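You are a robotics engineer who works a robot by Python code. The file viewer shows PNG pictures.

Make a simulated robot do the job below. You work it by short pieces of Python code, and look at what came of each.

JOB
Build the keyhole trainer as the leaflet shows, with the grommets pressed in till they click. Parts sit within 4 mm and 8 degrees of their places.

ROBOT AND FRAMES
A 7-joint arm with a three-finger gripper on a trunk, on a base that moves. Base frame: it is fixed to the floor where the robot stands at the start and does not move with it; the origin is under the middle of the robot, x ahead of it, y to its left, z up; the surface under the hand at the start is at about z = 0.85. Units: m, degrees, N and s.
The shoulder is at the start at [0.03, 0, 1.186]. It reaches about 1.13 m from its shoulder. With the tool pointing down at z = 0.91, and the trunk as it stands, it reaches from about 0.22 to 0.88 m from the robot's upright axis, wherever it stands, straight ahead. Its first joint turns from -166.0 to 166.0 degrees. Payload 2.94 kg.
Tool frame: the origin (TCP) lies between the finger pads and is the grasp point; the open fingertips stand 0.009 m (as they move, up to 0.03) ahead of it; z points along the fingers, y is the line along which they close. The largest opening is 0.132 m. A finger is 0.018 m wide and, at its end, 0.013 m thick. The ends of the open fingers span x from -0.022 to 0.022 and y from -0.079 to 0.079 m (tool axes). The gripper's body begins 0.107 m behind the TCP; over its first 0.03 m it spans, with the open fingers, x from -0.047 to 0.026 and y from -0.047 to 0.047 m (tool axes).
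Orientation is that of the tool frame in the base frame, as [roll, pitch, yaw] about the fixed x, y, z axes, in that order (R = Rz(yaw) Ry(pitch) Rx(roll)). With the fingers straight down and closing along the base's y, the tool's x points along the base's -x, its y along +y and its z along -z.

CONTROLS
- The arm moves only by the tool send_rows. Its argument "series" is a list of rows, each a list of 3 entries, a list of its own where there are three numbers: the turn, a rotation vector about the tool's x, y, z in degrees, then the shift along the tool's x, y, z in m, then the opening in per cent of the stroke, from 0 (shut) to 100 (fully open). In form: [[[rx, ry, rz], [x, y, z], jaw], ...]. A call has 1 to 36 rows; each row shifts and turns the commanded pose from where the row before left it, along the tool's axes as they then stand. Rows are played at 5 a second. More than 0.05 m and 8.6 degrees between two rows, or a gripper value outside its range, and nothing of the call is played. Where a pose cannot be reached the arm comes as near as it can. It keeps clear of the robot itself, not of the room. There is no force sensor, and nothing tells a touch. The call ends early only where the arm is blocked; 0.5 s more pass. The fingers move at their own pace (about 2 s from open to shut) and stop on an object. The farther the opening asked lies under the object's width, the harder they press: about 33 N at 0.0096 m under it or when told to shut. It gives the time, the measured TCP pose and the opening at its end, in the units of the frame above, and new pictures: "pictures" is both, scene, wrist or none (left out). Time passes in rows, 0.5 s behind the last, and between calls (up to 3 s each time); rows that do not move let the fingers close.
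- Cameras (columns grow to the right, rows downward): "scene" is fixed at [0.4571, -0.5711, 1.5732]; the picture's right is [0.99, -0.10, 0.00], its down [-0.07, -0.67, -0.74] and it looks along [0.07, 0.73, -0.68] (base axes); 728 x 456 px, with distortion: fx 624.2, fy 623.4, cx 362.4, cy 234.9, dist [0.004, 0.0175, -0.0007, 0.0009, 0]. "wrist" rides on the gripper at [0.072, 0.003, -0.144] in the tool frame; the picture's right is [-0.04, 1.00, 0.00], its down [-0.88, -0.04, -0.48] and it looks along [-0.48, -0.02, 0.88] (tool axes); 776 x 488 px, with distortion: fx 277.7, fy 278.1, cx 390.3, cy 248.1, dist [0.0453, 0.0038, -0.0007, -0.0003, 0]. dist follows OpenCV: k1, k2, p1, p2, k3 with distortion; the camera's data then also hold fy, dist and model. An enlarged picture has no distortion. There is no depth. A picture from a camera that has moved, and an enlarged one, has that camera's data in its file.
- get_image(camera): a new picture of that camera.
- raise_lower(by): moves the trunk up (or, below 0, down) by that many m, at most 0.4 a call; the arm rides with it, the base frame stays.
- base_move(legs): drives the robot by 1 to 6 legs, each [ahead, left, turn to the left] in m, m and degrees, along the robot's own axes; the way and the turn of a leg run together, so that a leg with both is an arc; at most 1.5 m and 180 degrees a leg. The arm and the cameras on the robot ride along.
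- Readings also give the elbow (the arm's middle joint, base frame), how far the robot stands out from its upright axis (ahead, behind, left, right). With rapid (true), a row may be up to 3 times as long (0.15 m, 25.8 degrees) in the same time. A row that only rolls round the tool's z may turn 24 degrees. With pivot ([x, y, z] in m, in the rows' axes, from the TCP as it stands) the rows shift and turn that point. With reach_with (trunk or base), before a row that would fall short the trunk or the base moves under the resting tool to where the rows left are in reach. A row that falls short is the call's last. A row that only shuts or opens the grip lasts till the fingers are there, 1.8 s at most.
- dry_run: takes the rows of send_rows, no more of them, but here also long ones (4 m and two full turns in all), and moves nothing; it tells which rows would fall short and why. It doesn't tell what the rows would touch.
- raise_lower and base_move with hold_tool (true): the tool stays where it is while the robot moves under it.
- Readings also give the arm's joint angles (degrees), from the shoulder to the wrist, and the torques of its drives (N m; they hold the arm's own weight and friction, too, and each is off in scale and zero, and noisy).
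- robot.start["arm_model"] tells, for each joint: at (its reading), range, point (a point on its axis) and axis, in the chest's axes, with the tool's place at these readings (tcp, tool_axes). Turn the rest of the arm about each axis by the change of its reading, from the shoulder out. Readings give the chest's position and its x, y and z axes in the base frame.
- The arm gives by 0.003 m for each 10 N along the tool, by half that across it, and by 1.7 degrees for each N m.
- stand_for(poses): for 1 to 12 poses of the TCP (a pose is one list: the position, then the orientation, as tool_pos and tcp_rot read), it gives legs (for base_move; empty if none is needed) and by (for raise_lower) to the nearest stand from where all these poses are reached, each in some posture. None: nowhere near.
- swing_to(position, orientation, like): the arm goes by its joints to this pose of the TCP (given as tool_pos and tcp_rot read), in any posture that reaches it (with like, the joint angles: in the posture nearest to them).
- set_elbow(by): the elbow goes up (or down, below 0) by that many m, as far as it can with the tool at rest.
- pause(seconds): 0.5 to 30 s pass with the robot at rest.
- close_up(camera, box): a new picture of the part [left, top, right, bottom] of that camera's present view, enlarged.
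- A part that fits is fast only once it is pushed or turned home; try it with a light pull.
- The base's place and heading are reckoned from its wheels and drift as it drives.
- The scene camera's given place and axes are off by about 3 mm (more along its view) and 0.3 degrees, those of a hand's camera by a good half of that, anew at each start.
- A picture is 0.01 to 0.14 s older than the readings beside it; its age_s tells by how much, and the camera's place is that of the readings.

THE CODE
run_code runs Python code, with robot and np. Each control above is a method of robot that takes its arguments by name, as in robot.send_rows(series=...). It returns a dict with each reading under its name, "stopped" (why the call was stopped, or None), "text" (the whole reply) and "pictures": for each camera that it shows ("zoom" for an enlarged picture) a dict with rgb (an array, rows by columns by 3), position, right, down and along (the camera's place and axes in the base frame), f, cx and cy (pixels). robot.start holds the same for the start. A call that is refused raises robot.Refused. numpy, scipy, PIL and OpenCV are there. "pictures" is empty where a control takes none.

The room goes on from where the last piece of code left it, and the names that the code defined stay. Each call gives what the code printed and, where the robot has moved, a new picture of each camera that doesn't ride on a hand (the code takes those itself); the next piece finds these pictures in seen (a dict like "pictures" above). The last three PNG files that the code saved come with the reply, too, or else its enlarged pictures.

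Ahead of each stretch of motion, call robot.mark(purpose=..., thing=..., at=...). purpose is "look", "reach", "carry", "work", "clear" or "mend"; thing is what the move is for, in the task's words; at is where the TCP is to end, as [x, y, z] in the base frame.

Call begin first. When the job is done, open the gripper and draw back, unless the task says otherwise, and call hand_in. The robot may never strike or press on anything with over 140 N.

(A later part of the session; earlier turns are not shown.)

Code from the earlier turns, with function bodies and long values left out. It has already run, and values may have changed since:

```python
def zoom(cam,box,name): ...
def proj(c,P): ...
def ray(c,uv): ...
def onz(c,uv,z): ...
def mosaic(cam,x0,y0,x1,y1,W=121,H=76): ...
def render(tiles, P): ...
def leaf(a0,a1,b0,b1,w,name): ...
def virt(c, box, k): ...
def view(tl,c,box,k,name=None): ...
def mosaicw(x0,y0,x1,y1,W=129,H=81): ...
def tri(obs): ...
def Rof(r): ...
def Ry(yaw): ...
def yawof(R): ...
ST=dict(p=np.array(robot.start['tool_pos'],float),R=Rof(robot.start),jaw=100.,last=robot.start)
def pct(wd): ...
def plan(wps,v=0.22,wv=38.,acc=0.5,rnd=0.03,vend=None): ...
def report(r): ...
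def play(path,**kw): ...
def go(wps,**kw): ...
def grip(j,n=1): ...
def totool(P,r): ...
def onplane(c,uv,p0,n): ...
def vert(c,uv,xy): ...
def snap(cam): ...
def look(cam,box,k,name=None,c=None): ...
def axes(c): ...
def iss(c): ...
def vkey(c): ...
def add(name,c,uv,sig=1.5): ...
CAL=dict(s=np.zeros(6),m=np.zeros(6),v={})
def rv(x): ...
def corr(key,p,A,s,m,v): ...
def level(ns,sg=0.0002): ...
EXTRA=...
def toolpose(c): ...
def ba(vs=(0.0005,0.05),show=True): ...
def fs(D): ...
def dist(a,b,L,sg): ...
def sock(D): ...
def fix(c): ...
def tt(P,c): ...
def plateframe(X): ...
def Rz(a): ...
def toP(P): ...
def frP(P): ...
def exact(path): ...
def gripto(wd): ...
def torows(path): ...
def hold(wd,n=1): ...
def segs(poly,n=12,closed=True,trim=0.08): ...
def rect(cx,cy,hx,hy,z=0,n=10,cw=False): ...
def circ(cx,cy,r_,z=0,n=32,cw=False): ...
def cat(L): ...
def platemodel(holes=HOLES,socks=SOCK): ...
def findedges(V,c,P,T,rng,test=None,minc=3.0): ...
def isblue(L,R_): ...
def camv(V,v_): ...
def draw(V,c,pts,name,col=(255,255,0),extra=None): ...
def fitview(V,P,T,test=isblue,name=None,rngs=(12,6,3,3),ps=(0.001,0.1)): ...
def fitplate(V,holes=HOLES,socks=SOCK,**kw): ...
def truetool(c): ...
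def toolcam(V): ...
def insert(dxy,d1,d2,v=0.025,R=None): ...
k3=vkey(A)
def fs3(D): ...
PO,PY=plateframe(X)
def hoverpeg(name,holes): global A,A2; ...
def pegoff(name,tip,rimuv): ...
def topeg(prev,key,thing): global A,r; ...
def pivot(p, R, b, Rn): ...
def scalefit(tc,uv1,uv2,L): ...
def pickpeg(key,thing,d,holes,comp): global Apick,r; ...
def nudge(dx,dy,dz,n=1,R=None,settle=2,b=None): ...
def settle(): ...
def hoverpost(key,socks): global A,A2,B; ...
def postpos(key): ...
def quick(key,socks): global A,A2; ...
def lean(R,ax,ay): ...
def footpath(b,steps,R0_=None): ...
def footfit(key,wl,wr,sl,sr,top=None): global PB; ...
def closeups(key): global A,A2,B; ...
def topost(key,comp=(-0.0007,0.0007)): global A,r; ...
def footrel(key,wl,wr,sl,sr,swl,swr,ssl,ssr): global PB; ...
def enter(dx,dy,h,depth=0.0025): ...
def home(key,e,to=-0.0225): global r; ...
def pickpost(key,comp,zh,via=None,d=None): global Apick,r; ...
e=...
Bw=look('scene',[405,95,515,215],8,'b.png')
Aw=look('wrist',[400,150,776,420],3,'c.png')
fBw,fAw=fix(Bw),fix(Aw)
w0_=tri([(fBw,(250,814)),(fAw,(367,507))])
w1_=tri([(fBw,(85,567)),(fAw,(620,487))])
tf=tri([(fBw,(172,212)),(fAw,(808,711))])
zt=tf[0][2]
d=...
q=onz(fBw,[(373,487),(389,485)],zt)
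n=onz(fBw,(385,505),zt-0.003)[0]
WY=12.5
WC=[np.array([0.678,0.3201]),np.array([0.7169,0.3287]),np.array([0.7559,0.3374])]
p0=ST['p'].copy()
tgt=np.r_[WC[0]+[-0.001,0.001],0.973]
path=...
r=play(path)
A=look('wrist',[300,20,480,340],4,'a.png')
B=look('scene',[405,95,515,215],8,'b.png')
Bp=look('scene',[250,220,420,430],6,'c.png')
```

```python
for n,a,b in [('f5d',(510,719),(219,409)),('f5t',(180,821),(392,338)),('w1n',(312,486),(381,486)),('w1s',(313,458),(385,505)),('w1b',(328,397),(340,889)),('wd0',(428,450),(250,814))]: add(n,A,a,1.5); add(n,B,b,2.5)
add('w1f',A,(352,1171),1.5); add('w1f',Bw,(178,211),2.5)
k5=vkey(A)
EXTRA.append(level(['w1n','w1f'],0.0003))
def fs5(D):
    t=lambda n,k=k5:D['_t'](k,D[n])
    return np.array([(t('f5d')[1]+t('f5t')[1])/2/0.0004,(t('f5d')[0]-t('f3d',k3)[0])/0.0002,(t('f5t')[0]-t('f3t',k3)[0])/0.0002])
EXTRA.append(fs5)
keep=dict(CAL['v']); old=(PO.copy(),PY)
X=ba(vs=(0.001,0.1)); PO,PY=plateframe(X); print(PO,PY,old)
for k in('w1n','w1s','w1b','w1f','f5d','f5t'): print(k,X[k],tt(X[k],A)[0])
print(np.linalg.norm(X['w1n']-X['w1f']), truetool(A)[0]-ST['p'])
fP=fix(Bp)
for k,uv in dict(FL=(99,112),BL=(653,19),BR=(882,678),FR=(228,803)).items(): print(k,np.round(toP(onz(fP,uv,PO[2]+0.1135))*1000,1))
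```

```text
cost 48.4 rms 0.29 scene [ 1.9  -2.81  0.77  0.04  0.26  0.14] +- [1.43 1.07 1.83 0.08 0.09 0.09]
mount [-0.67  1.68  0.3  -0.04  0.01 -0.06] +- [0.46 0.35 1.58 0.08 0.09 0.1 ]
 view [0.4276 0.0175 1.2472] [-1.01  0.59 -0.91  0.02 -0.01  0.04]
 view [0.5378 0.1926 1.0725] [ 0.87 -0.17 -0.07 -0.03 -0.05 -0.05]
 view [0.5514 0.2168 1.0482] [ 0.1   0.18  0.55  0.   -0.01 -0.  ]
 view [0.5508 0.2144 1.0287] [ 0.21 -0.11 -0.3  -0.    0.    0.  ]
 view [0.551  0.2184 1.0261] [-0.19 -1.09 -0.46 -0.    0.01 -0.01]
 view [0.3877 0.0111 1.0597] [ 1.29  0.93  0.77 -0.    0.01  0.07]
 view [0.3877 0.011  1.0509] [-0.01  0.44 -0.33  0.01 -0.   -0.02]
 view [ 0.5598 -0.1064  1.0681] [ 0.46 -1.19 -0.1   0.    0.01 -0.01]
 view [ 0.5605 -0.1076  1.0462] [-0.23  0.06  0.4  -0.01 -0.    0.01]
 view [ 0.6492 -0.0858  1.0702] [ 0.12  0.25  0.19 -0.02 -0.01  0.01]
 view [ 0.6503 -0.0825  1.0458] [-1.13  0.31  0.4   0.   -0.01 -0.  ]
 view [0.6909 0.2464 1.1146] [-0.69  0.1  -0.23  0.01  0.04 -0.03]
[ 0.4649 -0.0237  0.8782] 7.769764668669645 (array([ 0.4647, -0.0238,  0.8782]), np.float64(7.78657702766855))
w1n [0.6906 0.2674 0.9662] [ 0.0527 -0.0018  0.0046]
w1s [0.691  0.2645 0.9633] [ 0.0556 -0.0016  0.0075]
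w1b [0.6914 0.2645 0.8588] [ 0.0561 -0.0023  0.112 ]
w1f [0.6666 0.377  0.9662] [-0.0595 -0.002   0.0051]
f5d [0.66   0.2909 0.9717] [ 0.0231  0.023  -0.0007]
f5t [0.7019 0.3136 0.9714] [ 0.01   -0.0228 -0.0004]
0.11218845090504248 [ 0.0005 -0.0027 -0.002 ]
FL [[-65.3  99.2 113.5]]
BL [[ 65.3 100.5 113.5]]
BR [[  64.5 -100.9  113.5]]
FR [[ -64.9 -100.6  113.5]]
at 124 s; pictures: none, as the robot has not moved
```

```python
PT=dict(FL=(-0.0653,0.0994),BL=(0.0653,0.1005),BR=(0.0645,-0.1007),FR=(-0.0649,-0.1004))
def gripwall(d,thing,dyaw=0):
    global r
    p=ST['p']+ST['R']@np.array(d); R=Rz(dyaw)@ST['R']
    robot.mark(purpose='reach',thing=thing,at=p.tolist())
    r=play([(p,R,pct(0.014)),(p,R,pct(0.014)),(p,R,0)])
    assert 0.001<r['gripper_width']<0.006
def carrywall(a,b,yaw,thing,via,comp=(-0.0013,0.0012)):
    global r
    p0=ST['p'].copy(); h=frP([*(np.array(PT[a])+PT[b])/2,0]); tgt=np.array([h[0]+comp[0],h[1]+comp[1],1.113])
    robot.mark(purpose='carry',thing=thing,at=tgt.tolist())
    path=plan([(p0+[0,0,0.03],None,None,0.06),(np.r_[p0[:2],1.14],None,None),((tgt[0],tgt[1],1.16),Ry(yaw),None),(tgt+[0,0,0.01],None,None,0.1),(tgt,None,None,0.025)],rnd=0.035,wv=41)
    print(len(path),robot.dry_run(series=torows(path))['text'])
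    r=play(path)
gripwall([-0.0034,-0.0017,0.001],'side wall')
Apick=look('wrist',[300,100,480,340],4,'c.png')
carrywall('FR','BR',PY,'side wall',None)
A=look('wrist',[330,90,450,330],5,'a.png')
B=look('scene',[265,300,420,385],8,'b.png')
```

```text
t 125.3 pos [0.6788, 0.324, 0.9695] rot [-179.9, -0.1, -77.7] yaw 102.30 w 0.0042 | meas-cmd mm [ 0.9 -0.8 -2.5] deg [-0.08 -0.12 -0.2 ] stopped None
   q [-26.5, 37.8, 22.6, 63.9, -0.1, 55.3, -75.9] tau [1.04, -36.09, -26.55, -13.17, -0.56, -0.21, -0.05] chest [0.0068, 0.0046, 1.1886]
23 every row is in reach
t 130.9 pos [0.4776, -0.1225, 1.1109] rot [180.0, 0.1, -172.1] yaw 7.90 w 0.0042 | meas-cmd mm [ 0.6 -0.3 -2.1] deg [ 0.01 -0.1   0.13] stopped None
   q [15.6, -5.5, 29.4, 103.6, 0.1, 52.3, -23.6] tau [0.57, -18.25, -20.93, -12.92, -0.69, -0.2, 0.04] chest [0.0035, -0.0003, 1.1884]
at 131 s; pictures: scene, c.png, a.png, b.png
```

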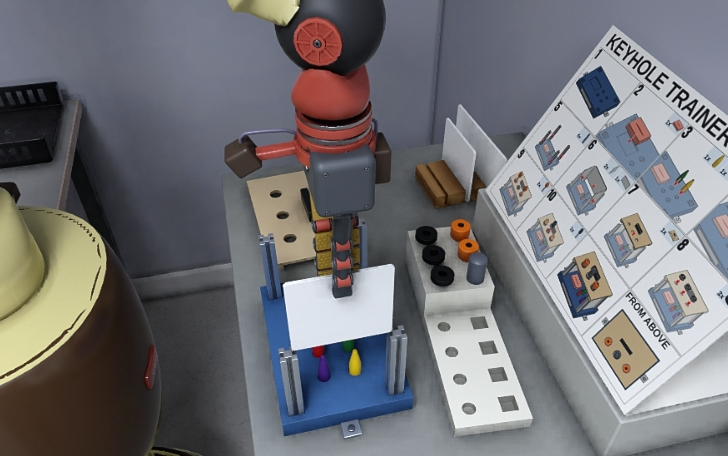

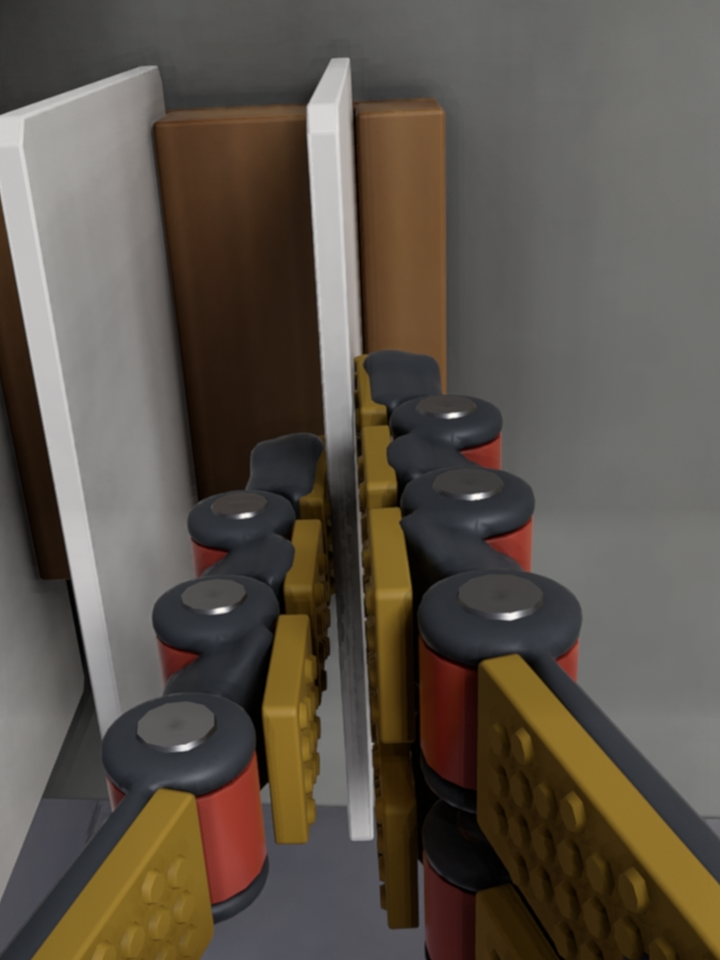

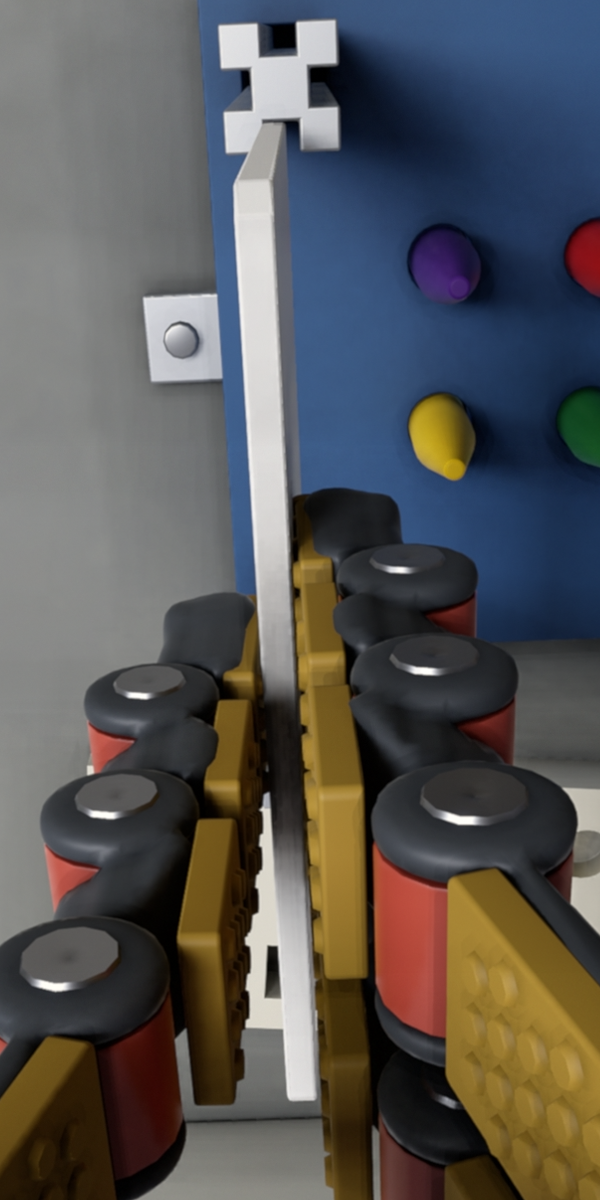

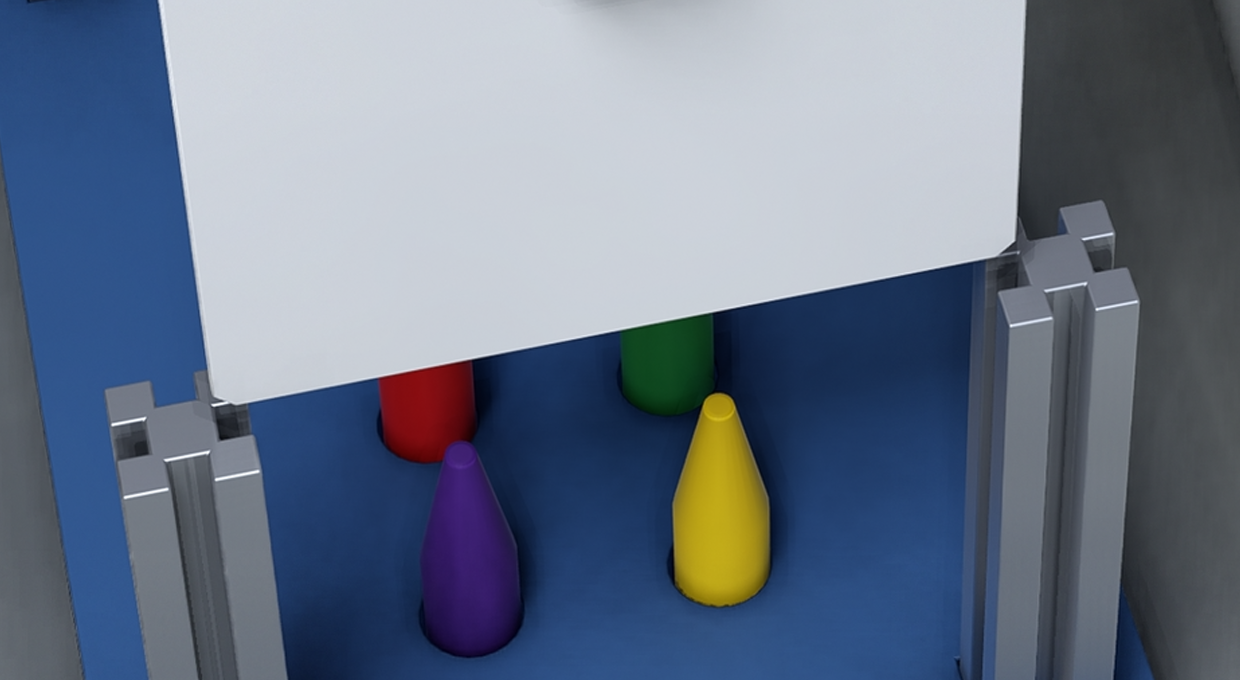

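```python
A2=look('wrist',[100,20,700,400],3); fitplate(A2,holes={},socks={}); print('act-cmd',truetool(A)[0]-ST['p'])
fA,fB=fix(A),fix(B); ZT=PO[2]+0.1135
print('post FR wrist',toP(onz(fA,[(218,25),(338,19),(340,149),(226,153)],ZT)).mean(0)*1000,'groove',toP(onz(fA,[(248,153),(301,150),(246,124),(300,121)],ZT))*1000)
print('post FR scene',toP(onz(fB,[(105,390),(125,497),(259,471)],ZT))*1000,'BR',toP(onz(fB,[(1010,327),(1139,301),(1104,201)],ZT))*1000)
pp,e_=tri([(fA,(265,125)),(fB,(213,387))]); print('near corner',toP(pp)*1000,e_,tt(pp,A))
tc=toolcam(A); zt_=tt(pp,A)[0][2]-0.1075
tn=onz(tc,[(254,213),(301,1100)],zt_); print('top',tn,np.linalg.norm(tn[0]-tn[1]))
pt,Rt=truetool(A); tw=toP(pt+tn@Rt.T); print(tw*1000)
yw=toP(pp)[1]
print('scene ends',toP(onplane(fB,[(213,387),(233,405),(998,256),(1015,240)],frP([0,yw,0]),Rz(PY)[:,1]))*1000)
```

```text
fit n 140 med 0.16 v [ 0.09  1.01  0.98  0.05 -0.03 -0.05] sd [0.37 0.37 0.3  0.08 0.08 0.04]
act-cmd [ 0.0013 -0.0014 -0.001 ]
post FR wrist [-64.8218 -99.4327 113.5   ] groove [[ -54.9903 -105.5233  113.5   ]
 [ -55.0954  -96.3472  113.5   ]
 [ -59.5231 -105.6022  113.5   ]
 [ -59.6164  -96.3372  113.5   ]]
post FR scene [[ -74.9055  -90.7785  113.5   ]
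 [ -74.6687 -110.0589  113.5   ]
 [ -55.5413 -110.0738  113.5   ]] BR [[  54.8666 -110.4609  113.5   ]
 [  74.4715 -110.3063  113.5   ]
 [  74.701   -91.0981  113.5   ]]
near corner [ -59.9037 -102.1     124.1033] [0.2, 0.2] [[ 0.0596 -0.0014  0.1097]]
top [[ 0.057  -0.0001  0.0022]
 [-0.0547 -0.0002  0.0022]] 0.11168717067128706
[[ -57.2679 -100.942   231.6045]
 [  54.4192 -100.8473  231.5873]]
scene ends [[ -60.0563 -102.1     124.0927]
 [ -57.589  -102.1     119.1658]
 [  55.1743 -102.1     119.6111]
 [  57.6639 -102.1     122.5659]]
at 131 s; pictures: 1114_zoom.png, 1115_zoom.png, 1116_zoom.png
```

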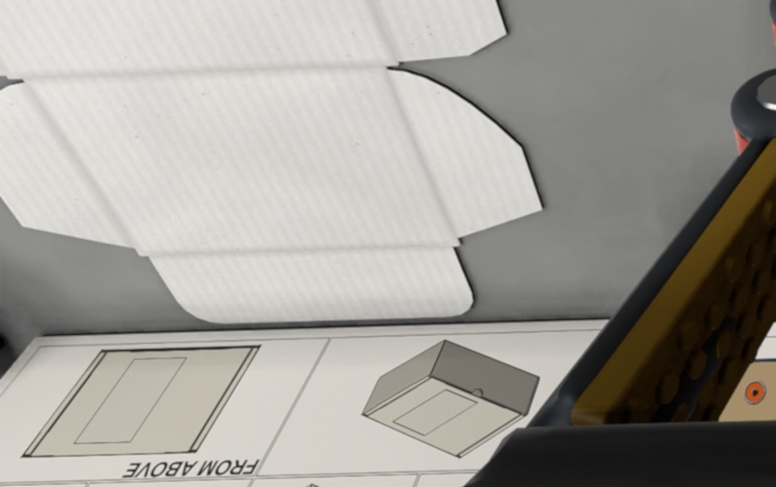

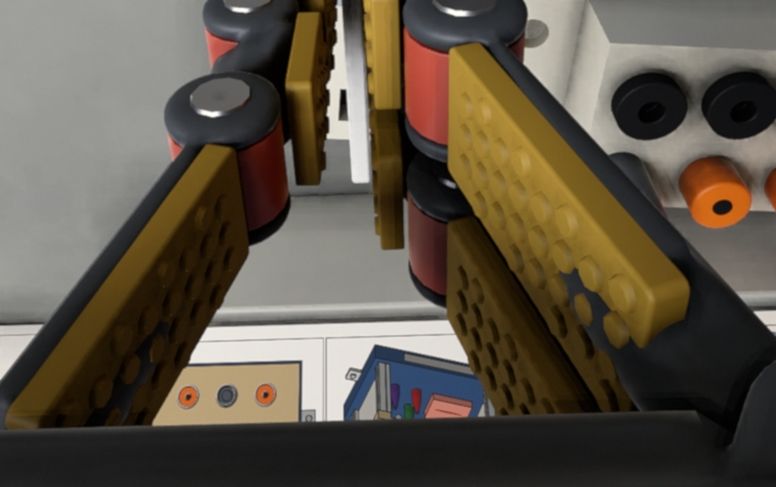

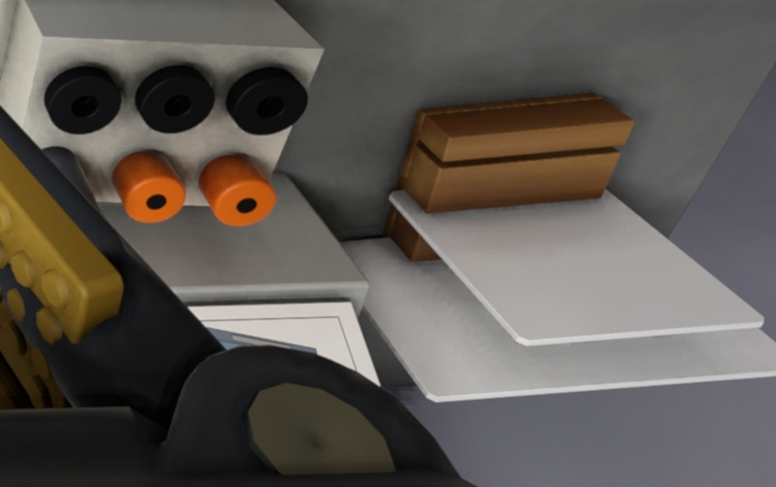

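```python
robot.mark(purpose='carry',thing='side wall',at=(ST['p']+[0.001,0.0004,-0.119]).tolist())
path=insert((0.0007,0.0004),0.004,0.013,v=0.02)
r=play(path)
A=look('wrist',[355,85,420,140],12,'a.png')
B=look('scene',[265,300,420,385],8,'b.png')
A2=look('wrist',[100,20,700,400],3); fitplate(A2,holes={},socks={}); print('act-cmd',truetool(A)[0]-ST['p'])
```

```text
t 132.3 pos [0.4777, -0.1219, 1.0978] rot [180.0, 0.0, -172.1] yaw 7.90 w 0.0042 | meas-cmd mm [ 0.1 -0.2 -2.2] deg [0.   0.   0.13] stopped None
   q [15.4, -4.9, 30.2, 104.0, 0.1, 50.7, -23.4] tau [0.35, -19.87, -21.15, -13.08, -0.69, -0.1, -0.02] chest [0.0037, -0.0004, 1.1884]
fit n 137 med 0.21 v [-0.57  0.4   0.11  0.   -0.   -0.04] sd [0.35 0.36 0.3  0.08 0.08 0.04]
act-cmd [ 0.0009 -0.0007 -0.0015]
at 132 s; pictures: scene, a.png, b.png
```

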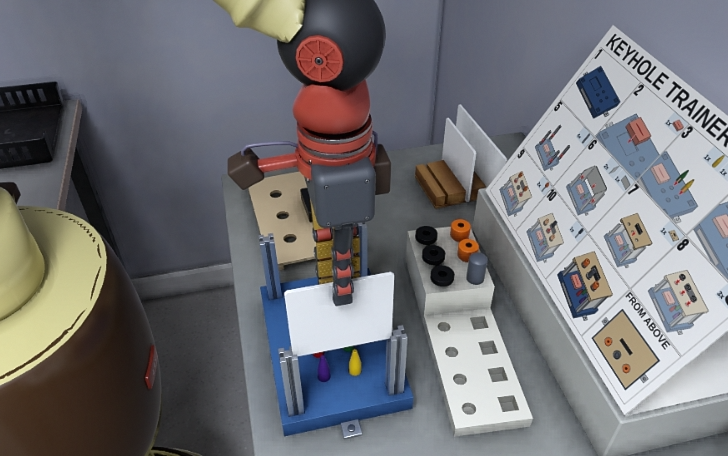

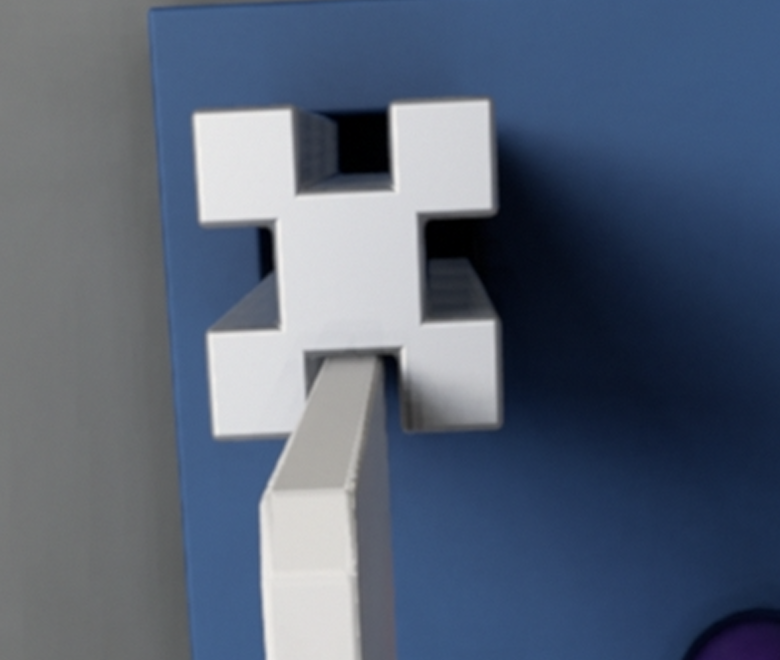

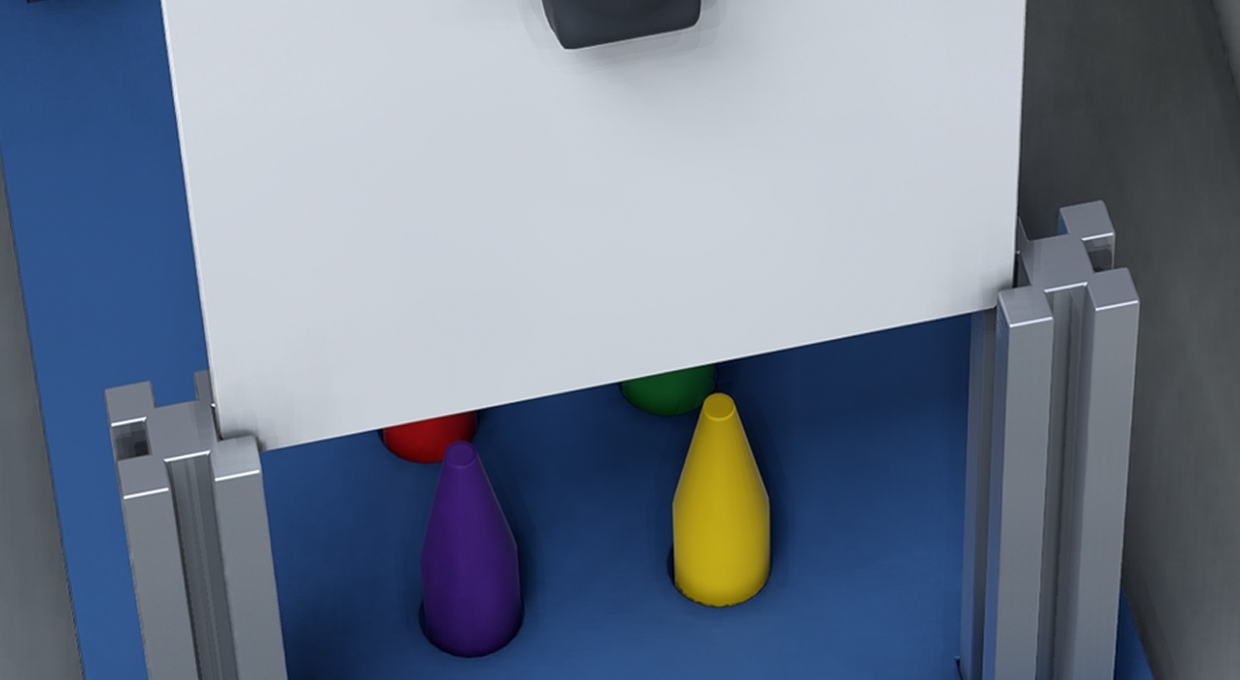

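```python
p=ST['p']+Rz(PY)@np.array([0.0003,0.0002,-0.1063])
robot.mark(purpose='carry',thing='side wall',at=p.tolist())
r=go([(p+[0,0,0.01],None,None,0.07),(p,None,None,0.025)])
A=look('wrist',[330,90,450,330],4,'a.png')
B=look('scene',[265,310,420,425],7,'b.png')
A2=look('wrist',[100,20,700,400],3); fitplate(A2,holes={},socks={}); print('act-cmd',truetool(A)[0]-ST['p'], toP(truetool(A)[0])*1000)
```

```text
t 134.6 pos [0.4776, -0.1223, 0.9934] rot [180.0, 0.1, -172.1] yaw 7.90 w 0.0042 | meas-cmd mm [-0.3 -0.9 -0.3] deg [ 0.01 -0.1   0.13] stopped None
   q [15.4, 1.1, 36.8, 104.5, 0.1, 37.4, -23.4] tau [1.09, -21.48, -21.65, -10.7, -0.67, -0.09, -0.02] chest [0.004, -0.0005, 1.1884]
fit n 121 med 0.19 v [ 0.52  0.78  0.75  0.05 -0.09 -0.04] sd [0.18 0.21 0.26 0.08 0.07 0.03]
act-cmd [ 0.0003 -0.0011 -0.0013] [ -0.219  -99.7511 114.1641]
at 135 s; pictures: scene, a.png, b.png
```

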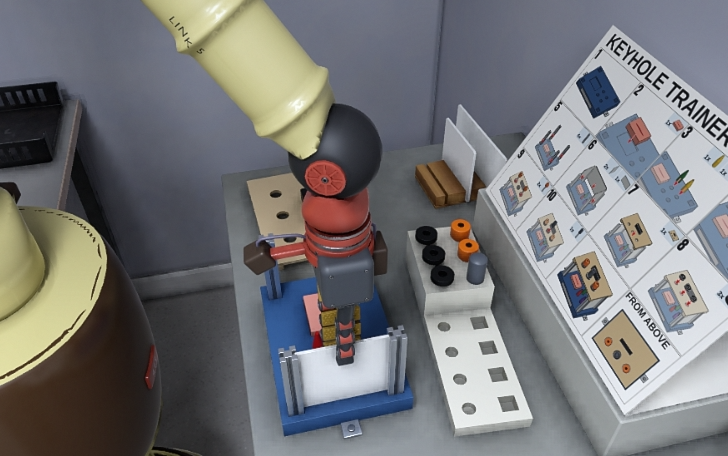

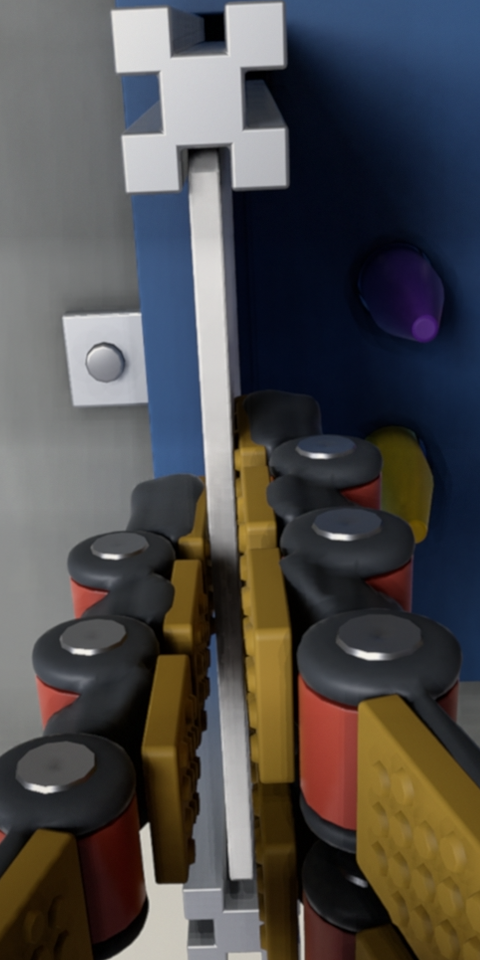

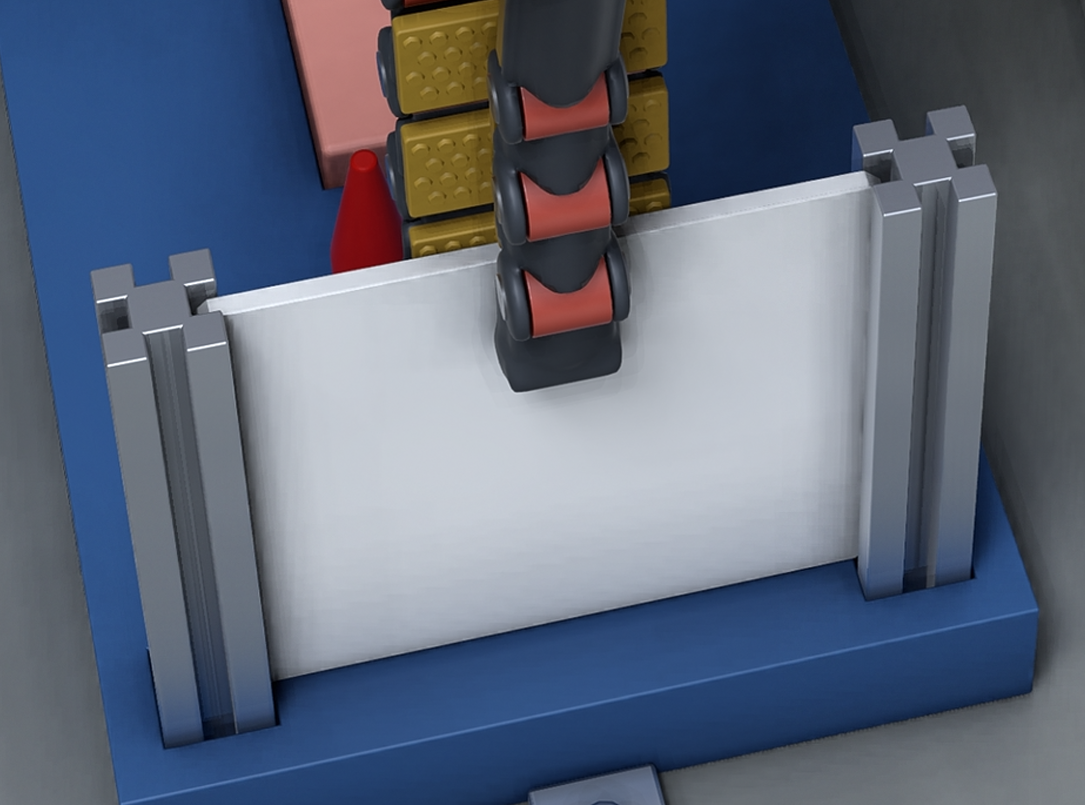

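```python
def towall(i,prev,thing):
    global r,A
    p0=ST['p'].copy()
    robot.mark(purpose='clear',thing=prev,at=(p0+[0,0,0.045]).tolist())
    gripto(0.016)
    tgt=np.r_[WC[i]+[-0.0001,0.0047],0.9725]
    robot.mark(purpose='reach',thing=thing,at=tgt.tolist())
    path=plan([(p0+[0,0,0.03],None,None,0.12),(np.r_[p0[:2],1.07],None,None),((tgt[0],tgt[1],1.055),Ry(WY+90),pct(0.02)),(tgt,None,None,0.08)],rnd=0.025,wv=41)
    print(len(path),robot.dry_run(series=torows(path))['text'])
    r=play(path)
    A=look('wrist',[330,20,450,360],4,'a.png')
towall(1,'side wall','side wall')
```

```text
t 135.3 pos [0.4785, -0.123, 0.9915] rot [180.0, 0.0, -172.1] yaw 7.90 w 0.016 | meas-cmd mm [ 0.6 -1.6 -2.2] deg [0.   0.   0.13] stopped None
   q [15.5, 1.2, 36.8, 104.4, 0.1, 37.4, -23.5] tau [0.73, -19.91, -20.94, -10.74, -0.73, -0.16, 0.02] chest [0.0038, -0.0004, 1.1884]
21 every row is in reach
t 140.7 pos [0.7169, 0.3347, 0.9715] rot [179.9, -0.1, -77.6] yaw 102.40 w 0.0199 | meas-cmd mm [ 0.1  1.3 -1. ] deg [-0.12  0.08 -0.1 ] stopped None
   q [-25.9, 44.5, 19.1, 55.7, -0.2, 60.6, -76.5] tau [1.34, -38.48, -26.33, -13.61, -0.77, -0.12, -0.01] chest [0.0075, 0.004, 1.1899]
at 141 s; pictures: scene, a.png
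```

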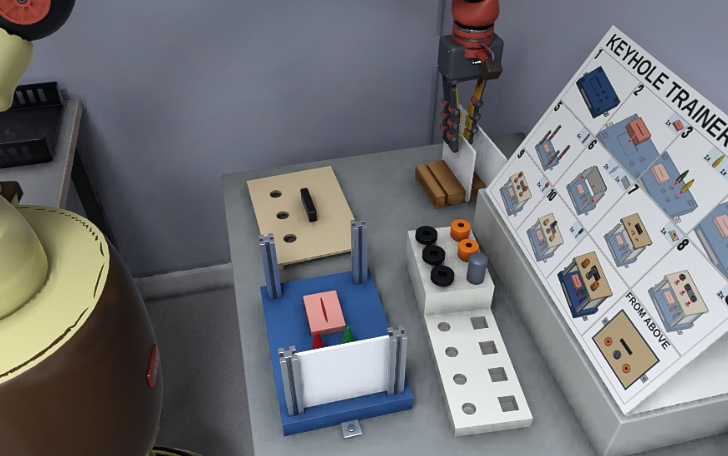

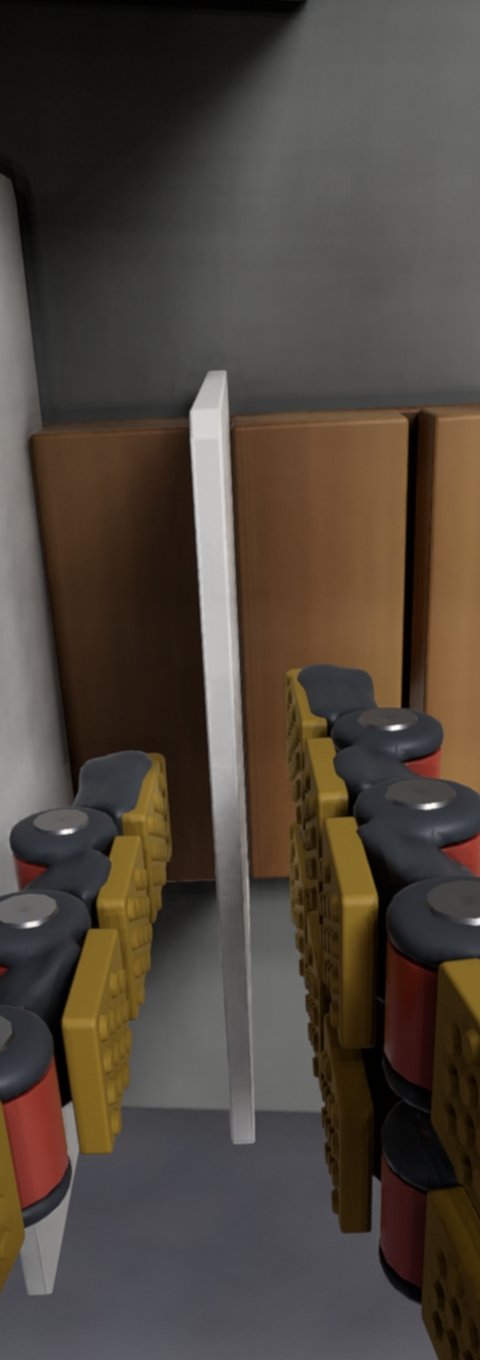

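```python
q=scalefit(toolcam(A),(206,438),(243,1142),0.112); print(q,q.mean(0)); m=q.mean(0)
gripwall([m[0]-0.0005,m[1]+0.0001,0.0005],'side wall')
carrywall('FL','BL',PY,'side wall',None,comp=(-0.0005,0.0012))
A=look('wrist',[330,90,450,330],5,'a.png')
B=look('scene',[245,195,385,270],9,'b.png')
A2=look('wrist',[100,20,700,400],3); fitplate(A2,holes={},socks={}); print('act-cmd',truetool(A)[0]-ST['p'])
```

```text
[[ 0.058   0.0002  0.006 ]
 [-0.054   0.0002  0.006 ]] [0.002  0.0002 0.006 ]
t 142.1 pos [0.7171, 0.3309, 0.9708] rot [179.7, 0.1, -77.8] yaw 102.20 w 0.0041 | meas-cmd mm [ 0.3 -0.9 -1.2] deg [ 0.03  0.31 -0.3 ] stopped None
   q [-25.6, 44.4, 19.2, 55.8, 0.3, 60.4, -76.9] tau [1.15, -39.19, -27.54, -13.61, -0.69, -0.22, -0.07] chest [0.0076, 0.0041, 1.1899]
23 every row is in reach
t 147.1 pos [0.4497, 0.0756, 1.1121] rot [-180.0, -0.3, -172.0] yaw 8.00 w 0.0041 | meas-cmd mm [-1.2 -0.9 -0.9] deg [-0.04  0.3   0.23] stopped None
   q [-10.1, -10.5, 30.4, 108.6, 0.1, 51.5, 2.0] tau [1.21, -17.21, -20.16, -12.79, -0.52, -0.29, -0.08] chest [0.0034, 0.0029, 1.1888]
fit n 98 med 0.21 v [ 0.74  1.14  0.66  0.03 -0.04 -0.07] sd [0.4  0.38 0.35 0.09 0.09 0.05]
act-cmd [ 0.0003 -0.0006 -0.0008]
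at 147 s; pictures: scene, a.png, b.png
```

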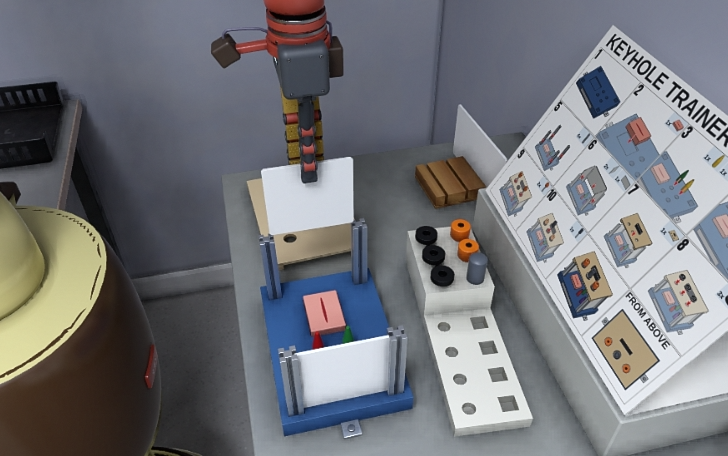

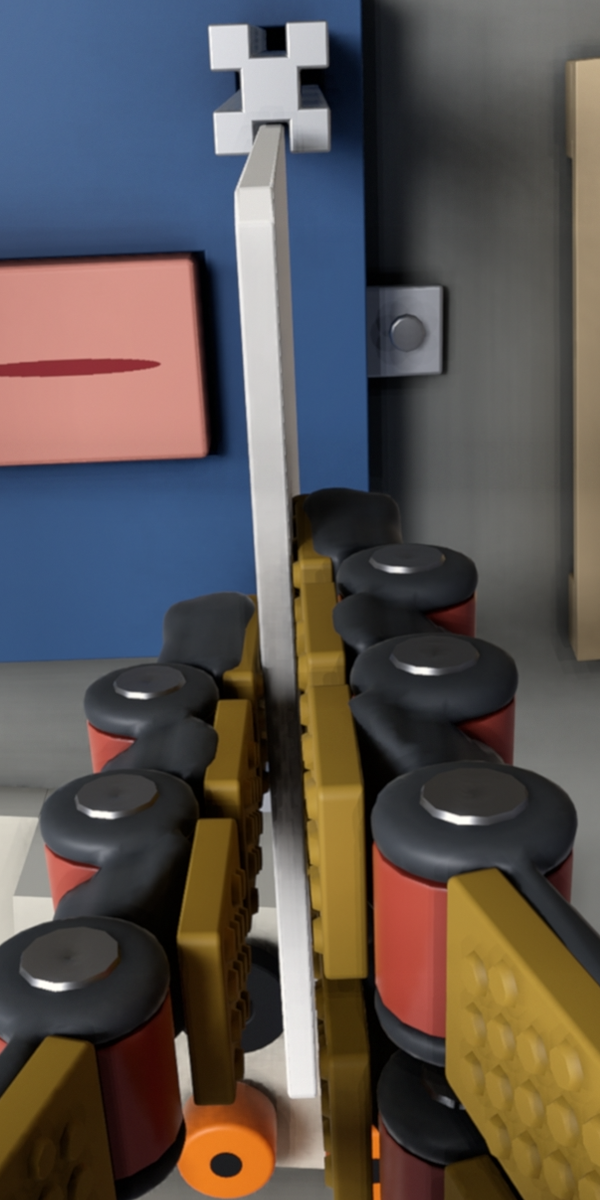

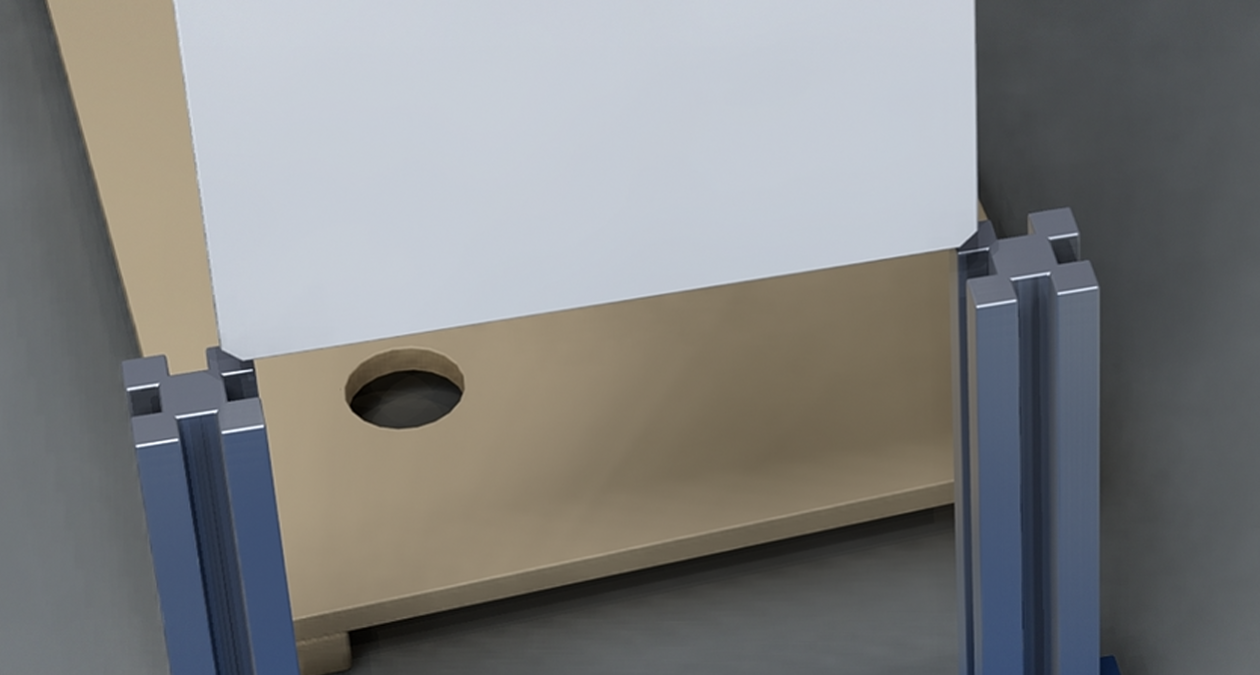

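```python
fA,fB=fix(A),fix(B); ZT=PO[2]+0.113
print('post FL wrist',toP(onz(fA,[(208,26),(328,21),(330,151),(215,155)],ZT)).mean(0)*1000)
print('FL scene',toP(onz(fB,[(136,447),(264,425),(123,361)],ZT))*1000,'\nBL',toP(onz(fB,[(975,307),(1099,288),(1072,208)],ZT))*1000)
pp,e_=tri([(fA,(260,127)),(fB,(221,349))]); print('near corner',toP(pp)*1000,e_,tt(pp,A))
tc=toolcam(A); tn=scalefit(tc,(255,219),(302,1097),0.112); print('top',tn)
pt,Rt=truetool(A); print(toP(pt+tn@Rt.T)*1000)
yw=toP(pp)[1]
print('scene ends',toP(onplane(fB,[(221,349),(243,361),(957,247),(977,230)],frP([0,yw,0]),Rz(PY)[:,1]))*1000)
```

```text
post FL wrist [-64.8292  99.9808 113.    ]
FL scene [[-75.2111  89.7537 113.    ]
 [-55.7446  90.0326 113.    ]
 [-74.9633 109.5207 113.    ]] 
BL [[ 55.1282  90.6706 113.    ]
 [ 74.8863  90.4254 113.    ]
 [ 75.2396 109.9246 113.    ]]
near corner [-59.9327  98.1952 122.3868] [0.4, 0.4] [[ 0.0595 -0.0023  0.1118]]
top [[ 0.0563 -0.0001  0.004 ]
 [-0.0557 -0.0001  0.004 ]]
[[-56.3628 100.325  230.1153]
 [ 55.6361 100.6183 229.7192]]
scene ends [[-60.286   98.1952 122.3675]
 [-57.2599  98.1952 119.2456]
 [ 54.0551  98.1952 119.1985]
 [ 57.2845  98.1952 122.0397]]
at 147 s; pictures: none, as the robot has not moved
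```

```python
robot.mark(purpose='carry',thing='side wall',at=(ST['p']+[0.001,0,-0.119]).tolist())
z0=truetool(A)[0][2]; t0=np.array(r['joint torques'])
r=play(insert((0.0011,-0.0001),0.004,0.013,v=0.02))
A2=look('wrist',[100,20,700,400],3); fitplate(A2,holes={},socks={}); dz=z0-truetool(A2)[0][2]; print('went down',dz)
B=look('scene',[245,195,385,270],9,'b.png')
if dz>0.0118 and abs(np.array(r['joint torques'])-t0)[2:4].max()<1.6:
    p=ST['p']+Rz(PY)@np.array([0.0001,0,-(0.1197-dz)])
    r=go([(p+[0,0,0.01],None,None,0.07),(p,None,None,0.025)])
    A=look('wrist',[330,90,450,330],4,'a.png')
    B=look('scene',[245,205,385,305],8,'c.png')
    A2=look('wrist',[100,20,700,400],3); fitplate(A2,holes={},socks={}); print(toP(truetool(A2)[0])*1000)
```

```text
t 148.4 pos [0.4524, 0.0758, 1.0988] rot [-180.0, -0.3, -172.0] yaw 8.00 w 0.0041 | meas-cmd mm [ 0.4 -0.8 -1.2] deg [-0.04  0.3   0.23] stopped None
   q [-10.0, -9.7, 31.2, 108.6, 0.1, 49.8, 2.0] tau [0.71, -17.01, -20.67, -12.86, -0.68, -0.3, 0.01] chest [0.0035, 0.0029, 1.1888]
fit n 96 med 0.26 v [ 0.89  0.98  1.62 -0.01 -0.06  0.02] sd [0.38 0.36 0.34 0.09 0.09 0.05]
went down 0.013193124866556882
t 150.7 pos [0.4509, 0.0754, 0.993] rot [-179.9, 0.1, -172.1] yaw 7.90 w 0.0041 | meas-cmd mm [-1.2 -1.2 -0.5] deg [-0.09 -0.11  0.13] stopped None
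   q [-10.0, -3.6, 38.5, 109.3, 0.2, 35.6, 1.9] tau [1.0, -17.7, -18.76, -9.78, -0.73, -0.22, 0.0] chest [0.0036, 0.0029, 1.1889]
fit n 71 med 0.18 v [-0.22 -0.08 -0.03 -0.03 -0.   -0.03] sd [0.23 0.34 0.27 0.09 0.09 0.04]
[  0.7657  99.3996 114.9899]
at 151 s; pictures: scene, b.png, a.png, c.png
```

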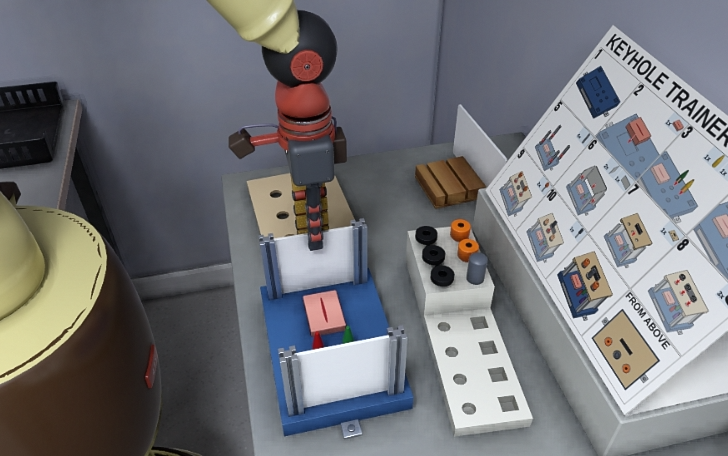

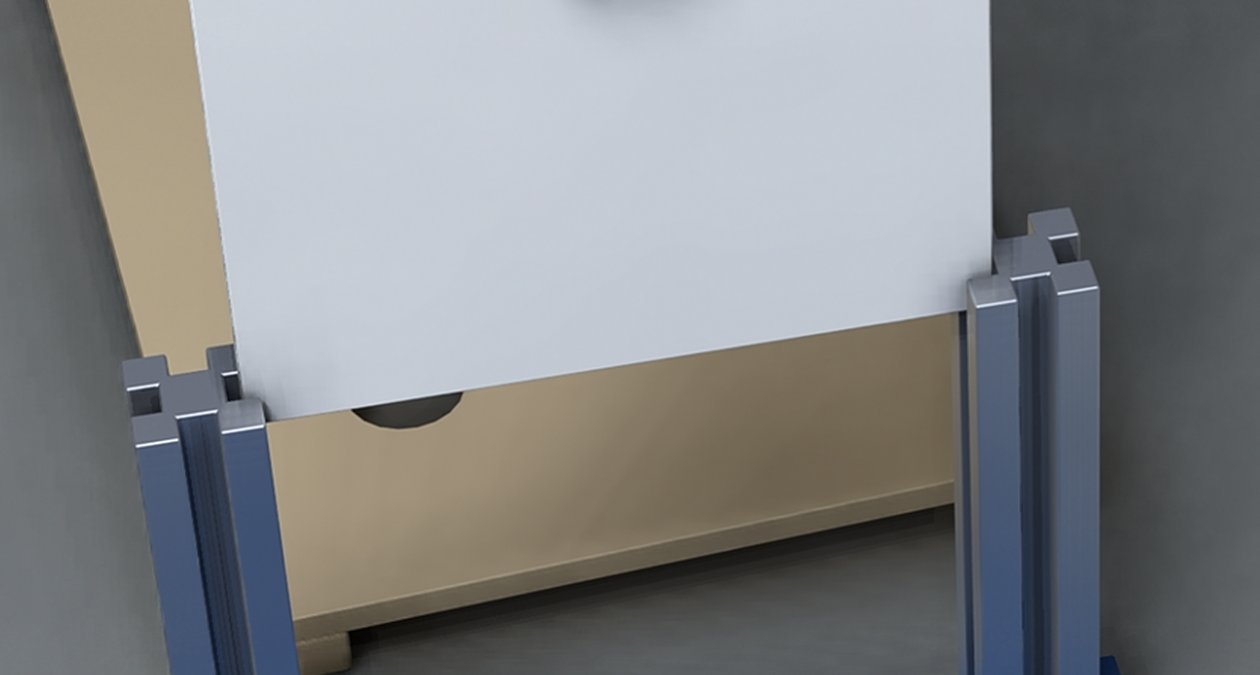

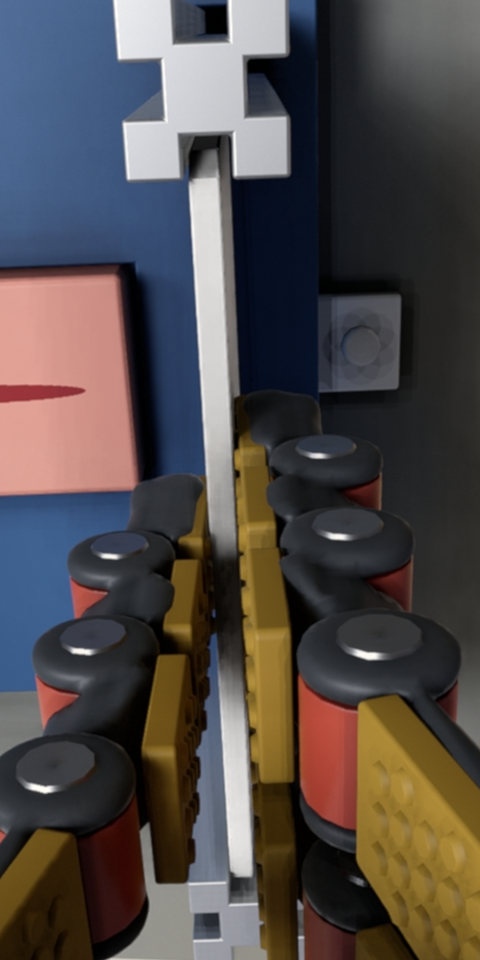

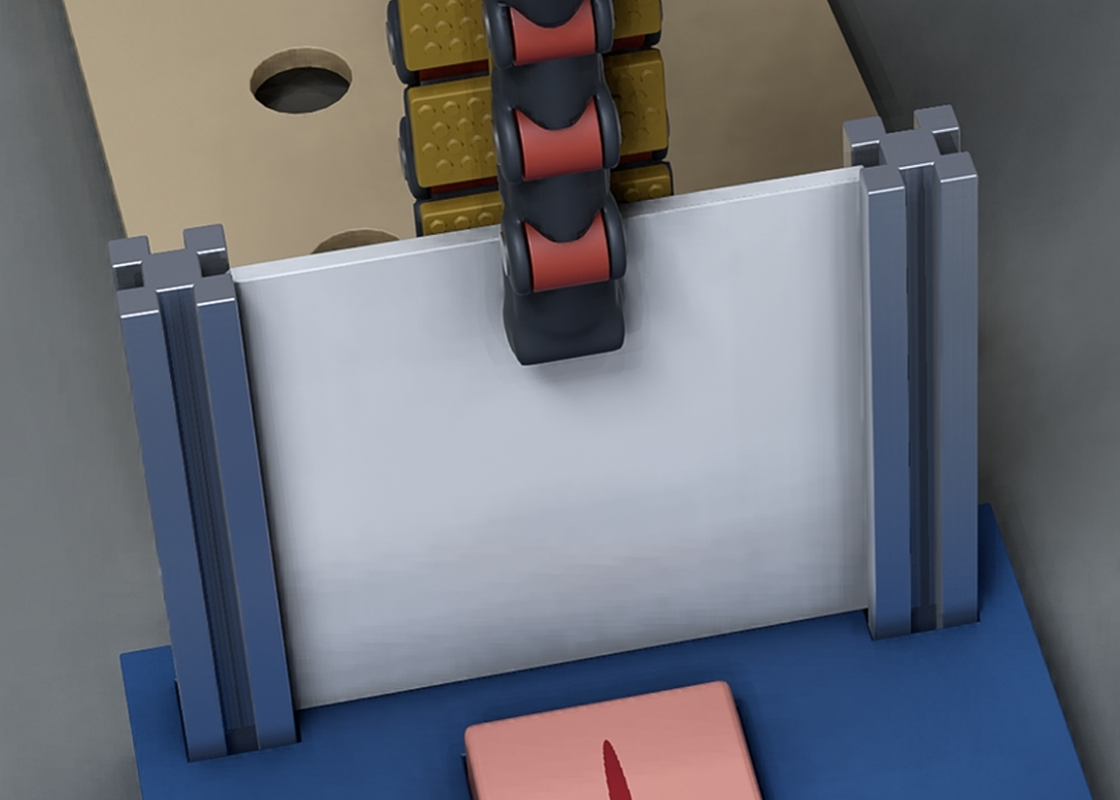

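```python
WC[2]=WC[2]+[0,-0.001]
towall(2,'side wall','back wall')
A=look('wrist',[330,20,450,390],4,'a.png')
B=look('scene',[430,30,560,215],6,'b.png')
```

```text
t 151.6 pos [0.4502, 0.0756, 0.9906] rot [-179.9, 0.0, -172.1] yaw 7.90 w 0.0162 | meas-cmd mm [-1.9 -1.  -2.9] deg [-0.1  -0.01  0.13] stopped None
   q [-10.0, -3.5, 38.6, 109.3, 0.1, 35.4, 2.0] tau [0.68, -19.39, -19.9, -9.92, -0.62, -0.26, 0.06] chest [0.0037, 0.0029, 1.1888]
21 every row is in reach
t 156.4 pos [0.7563, 0.3405, 0.9697] rot [179.9, 0.0, -77.5] yaw 102.50 w 0.0202 | meas-cmd mm [ 0.5 -0.6 -2.8] deg [-0.02  0.1   0.  ] stopped None
   q [-25.1, 52.3, 15.0, 46.5, 0.1, 65.8, -77.5] tau [0.47, -40.64, -26.96, -13.92, -0.73, -0.3, -0.02] chest [0.0083, 0.0053, 1.1887]
at 156 s; pictures: scene, a.png, b.png
```

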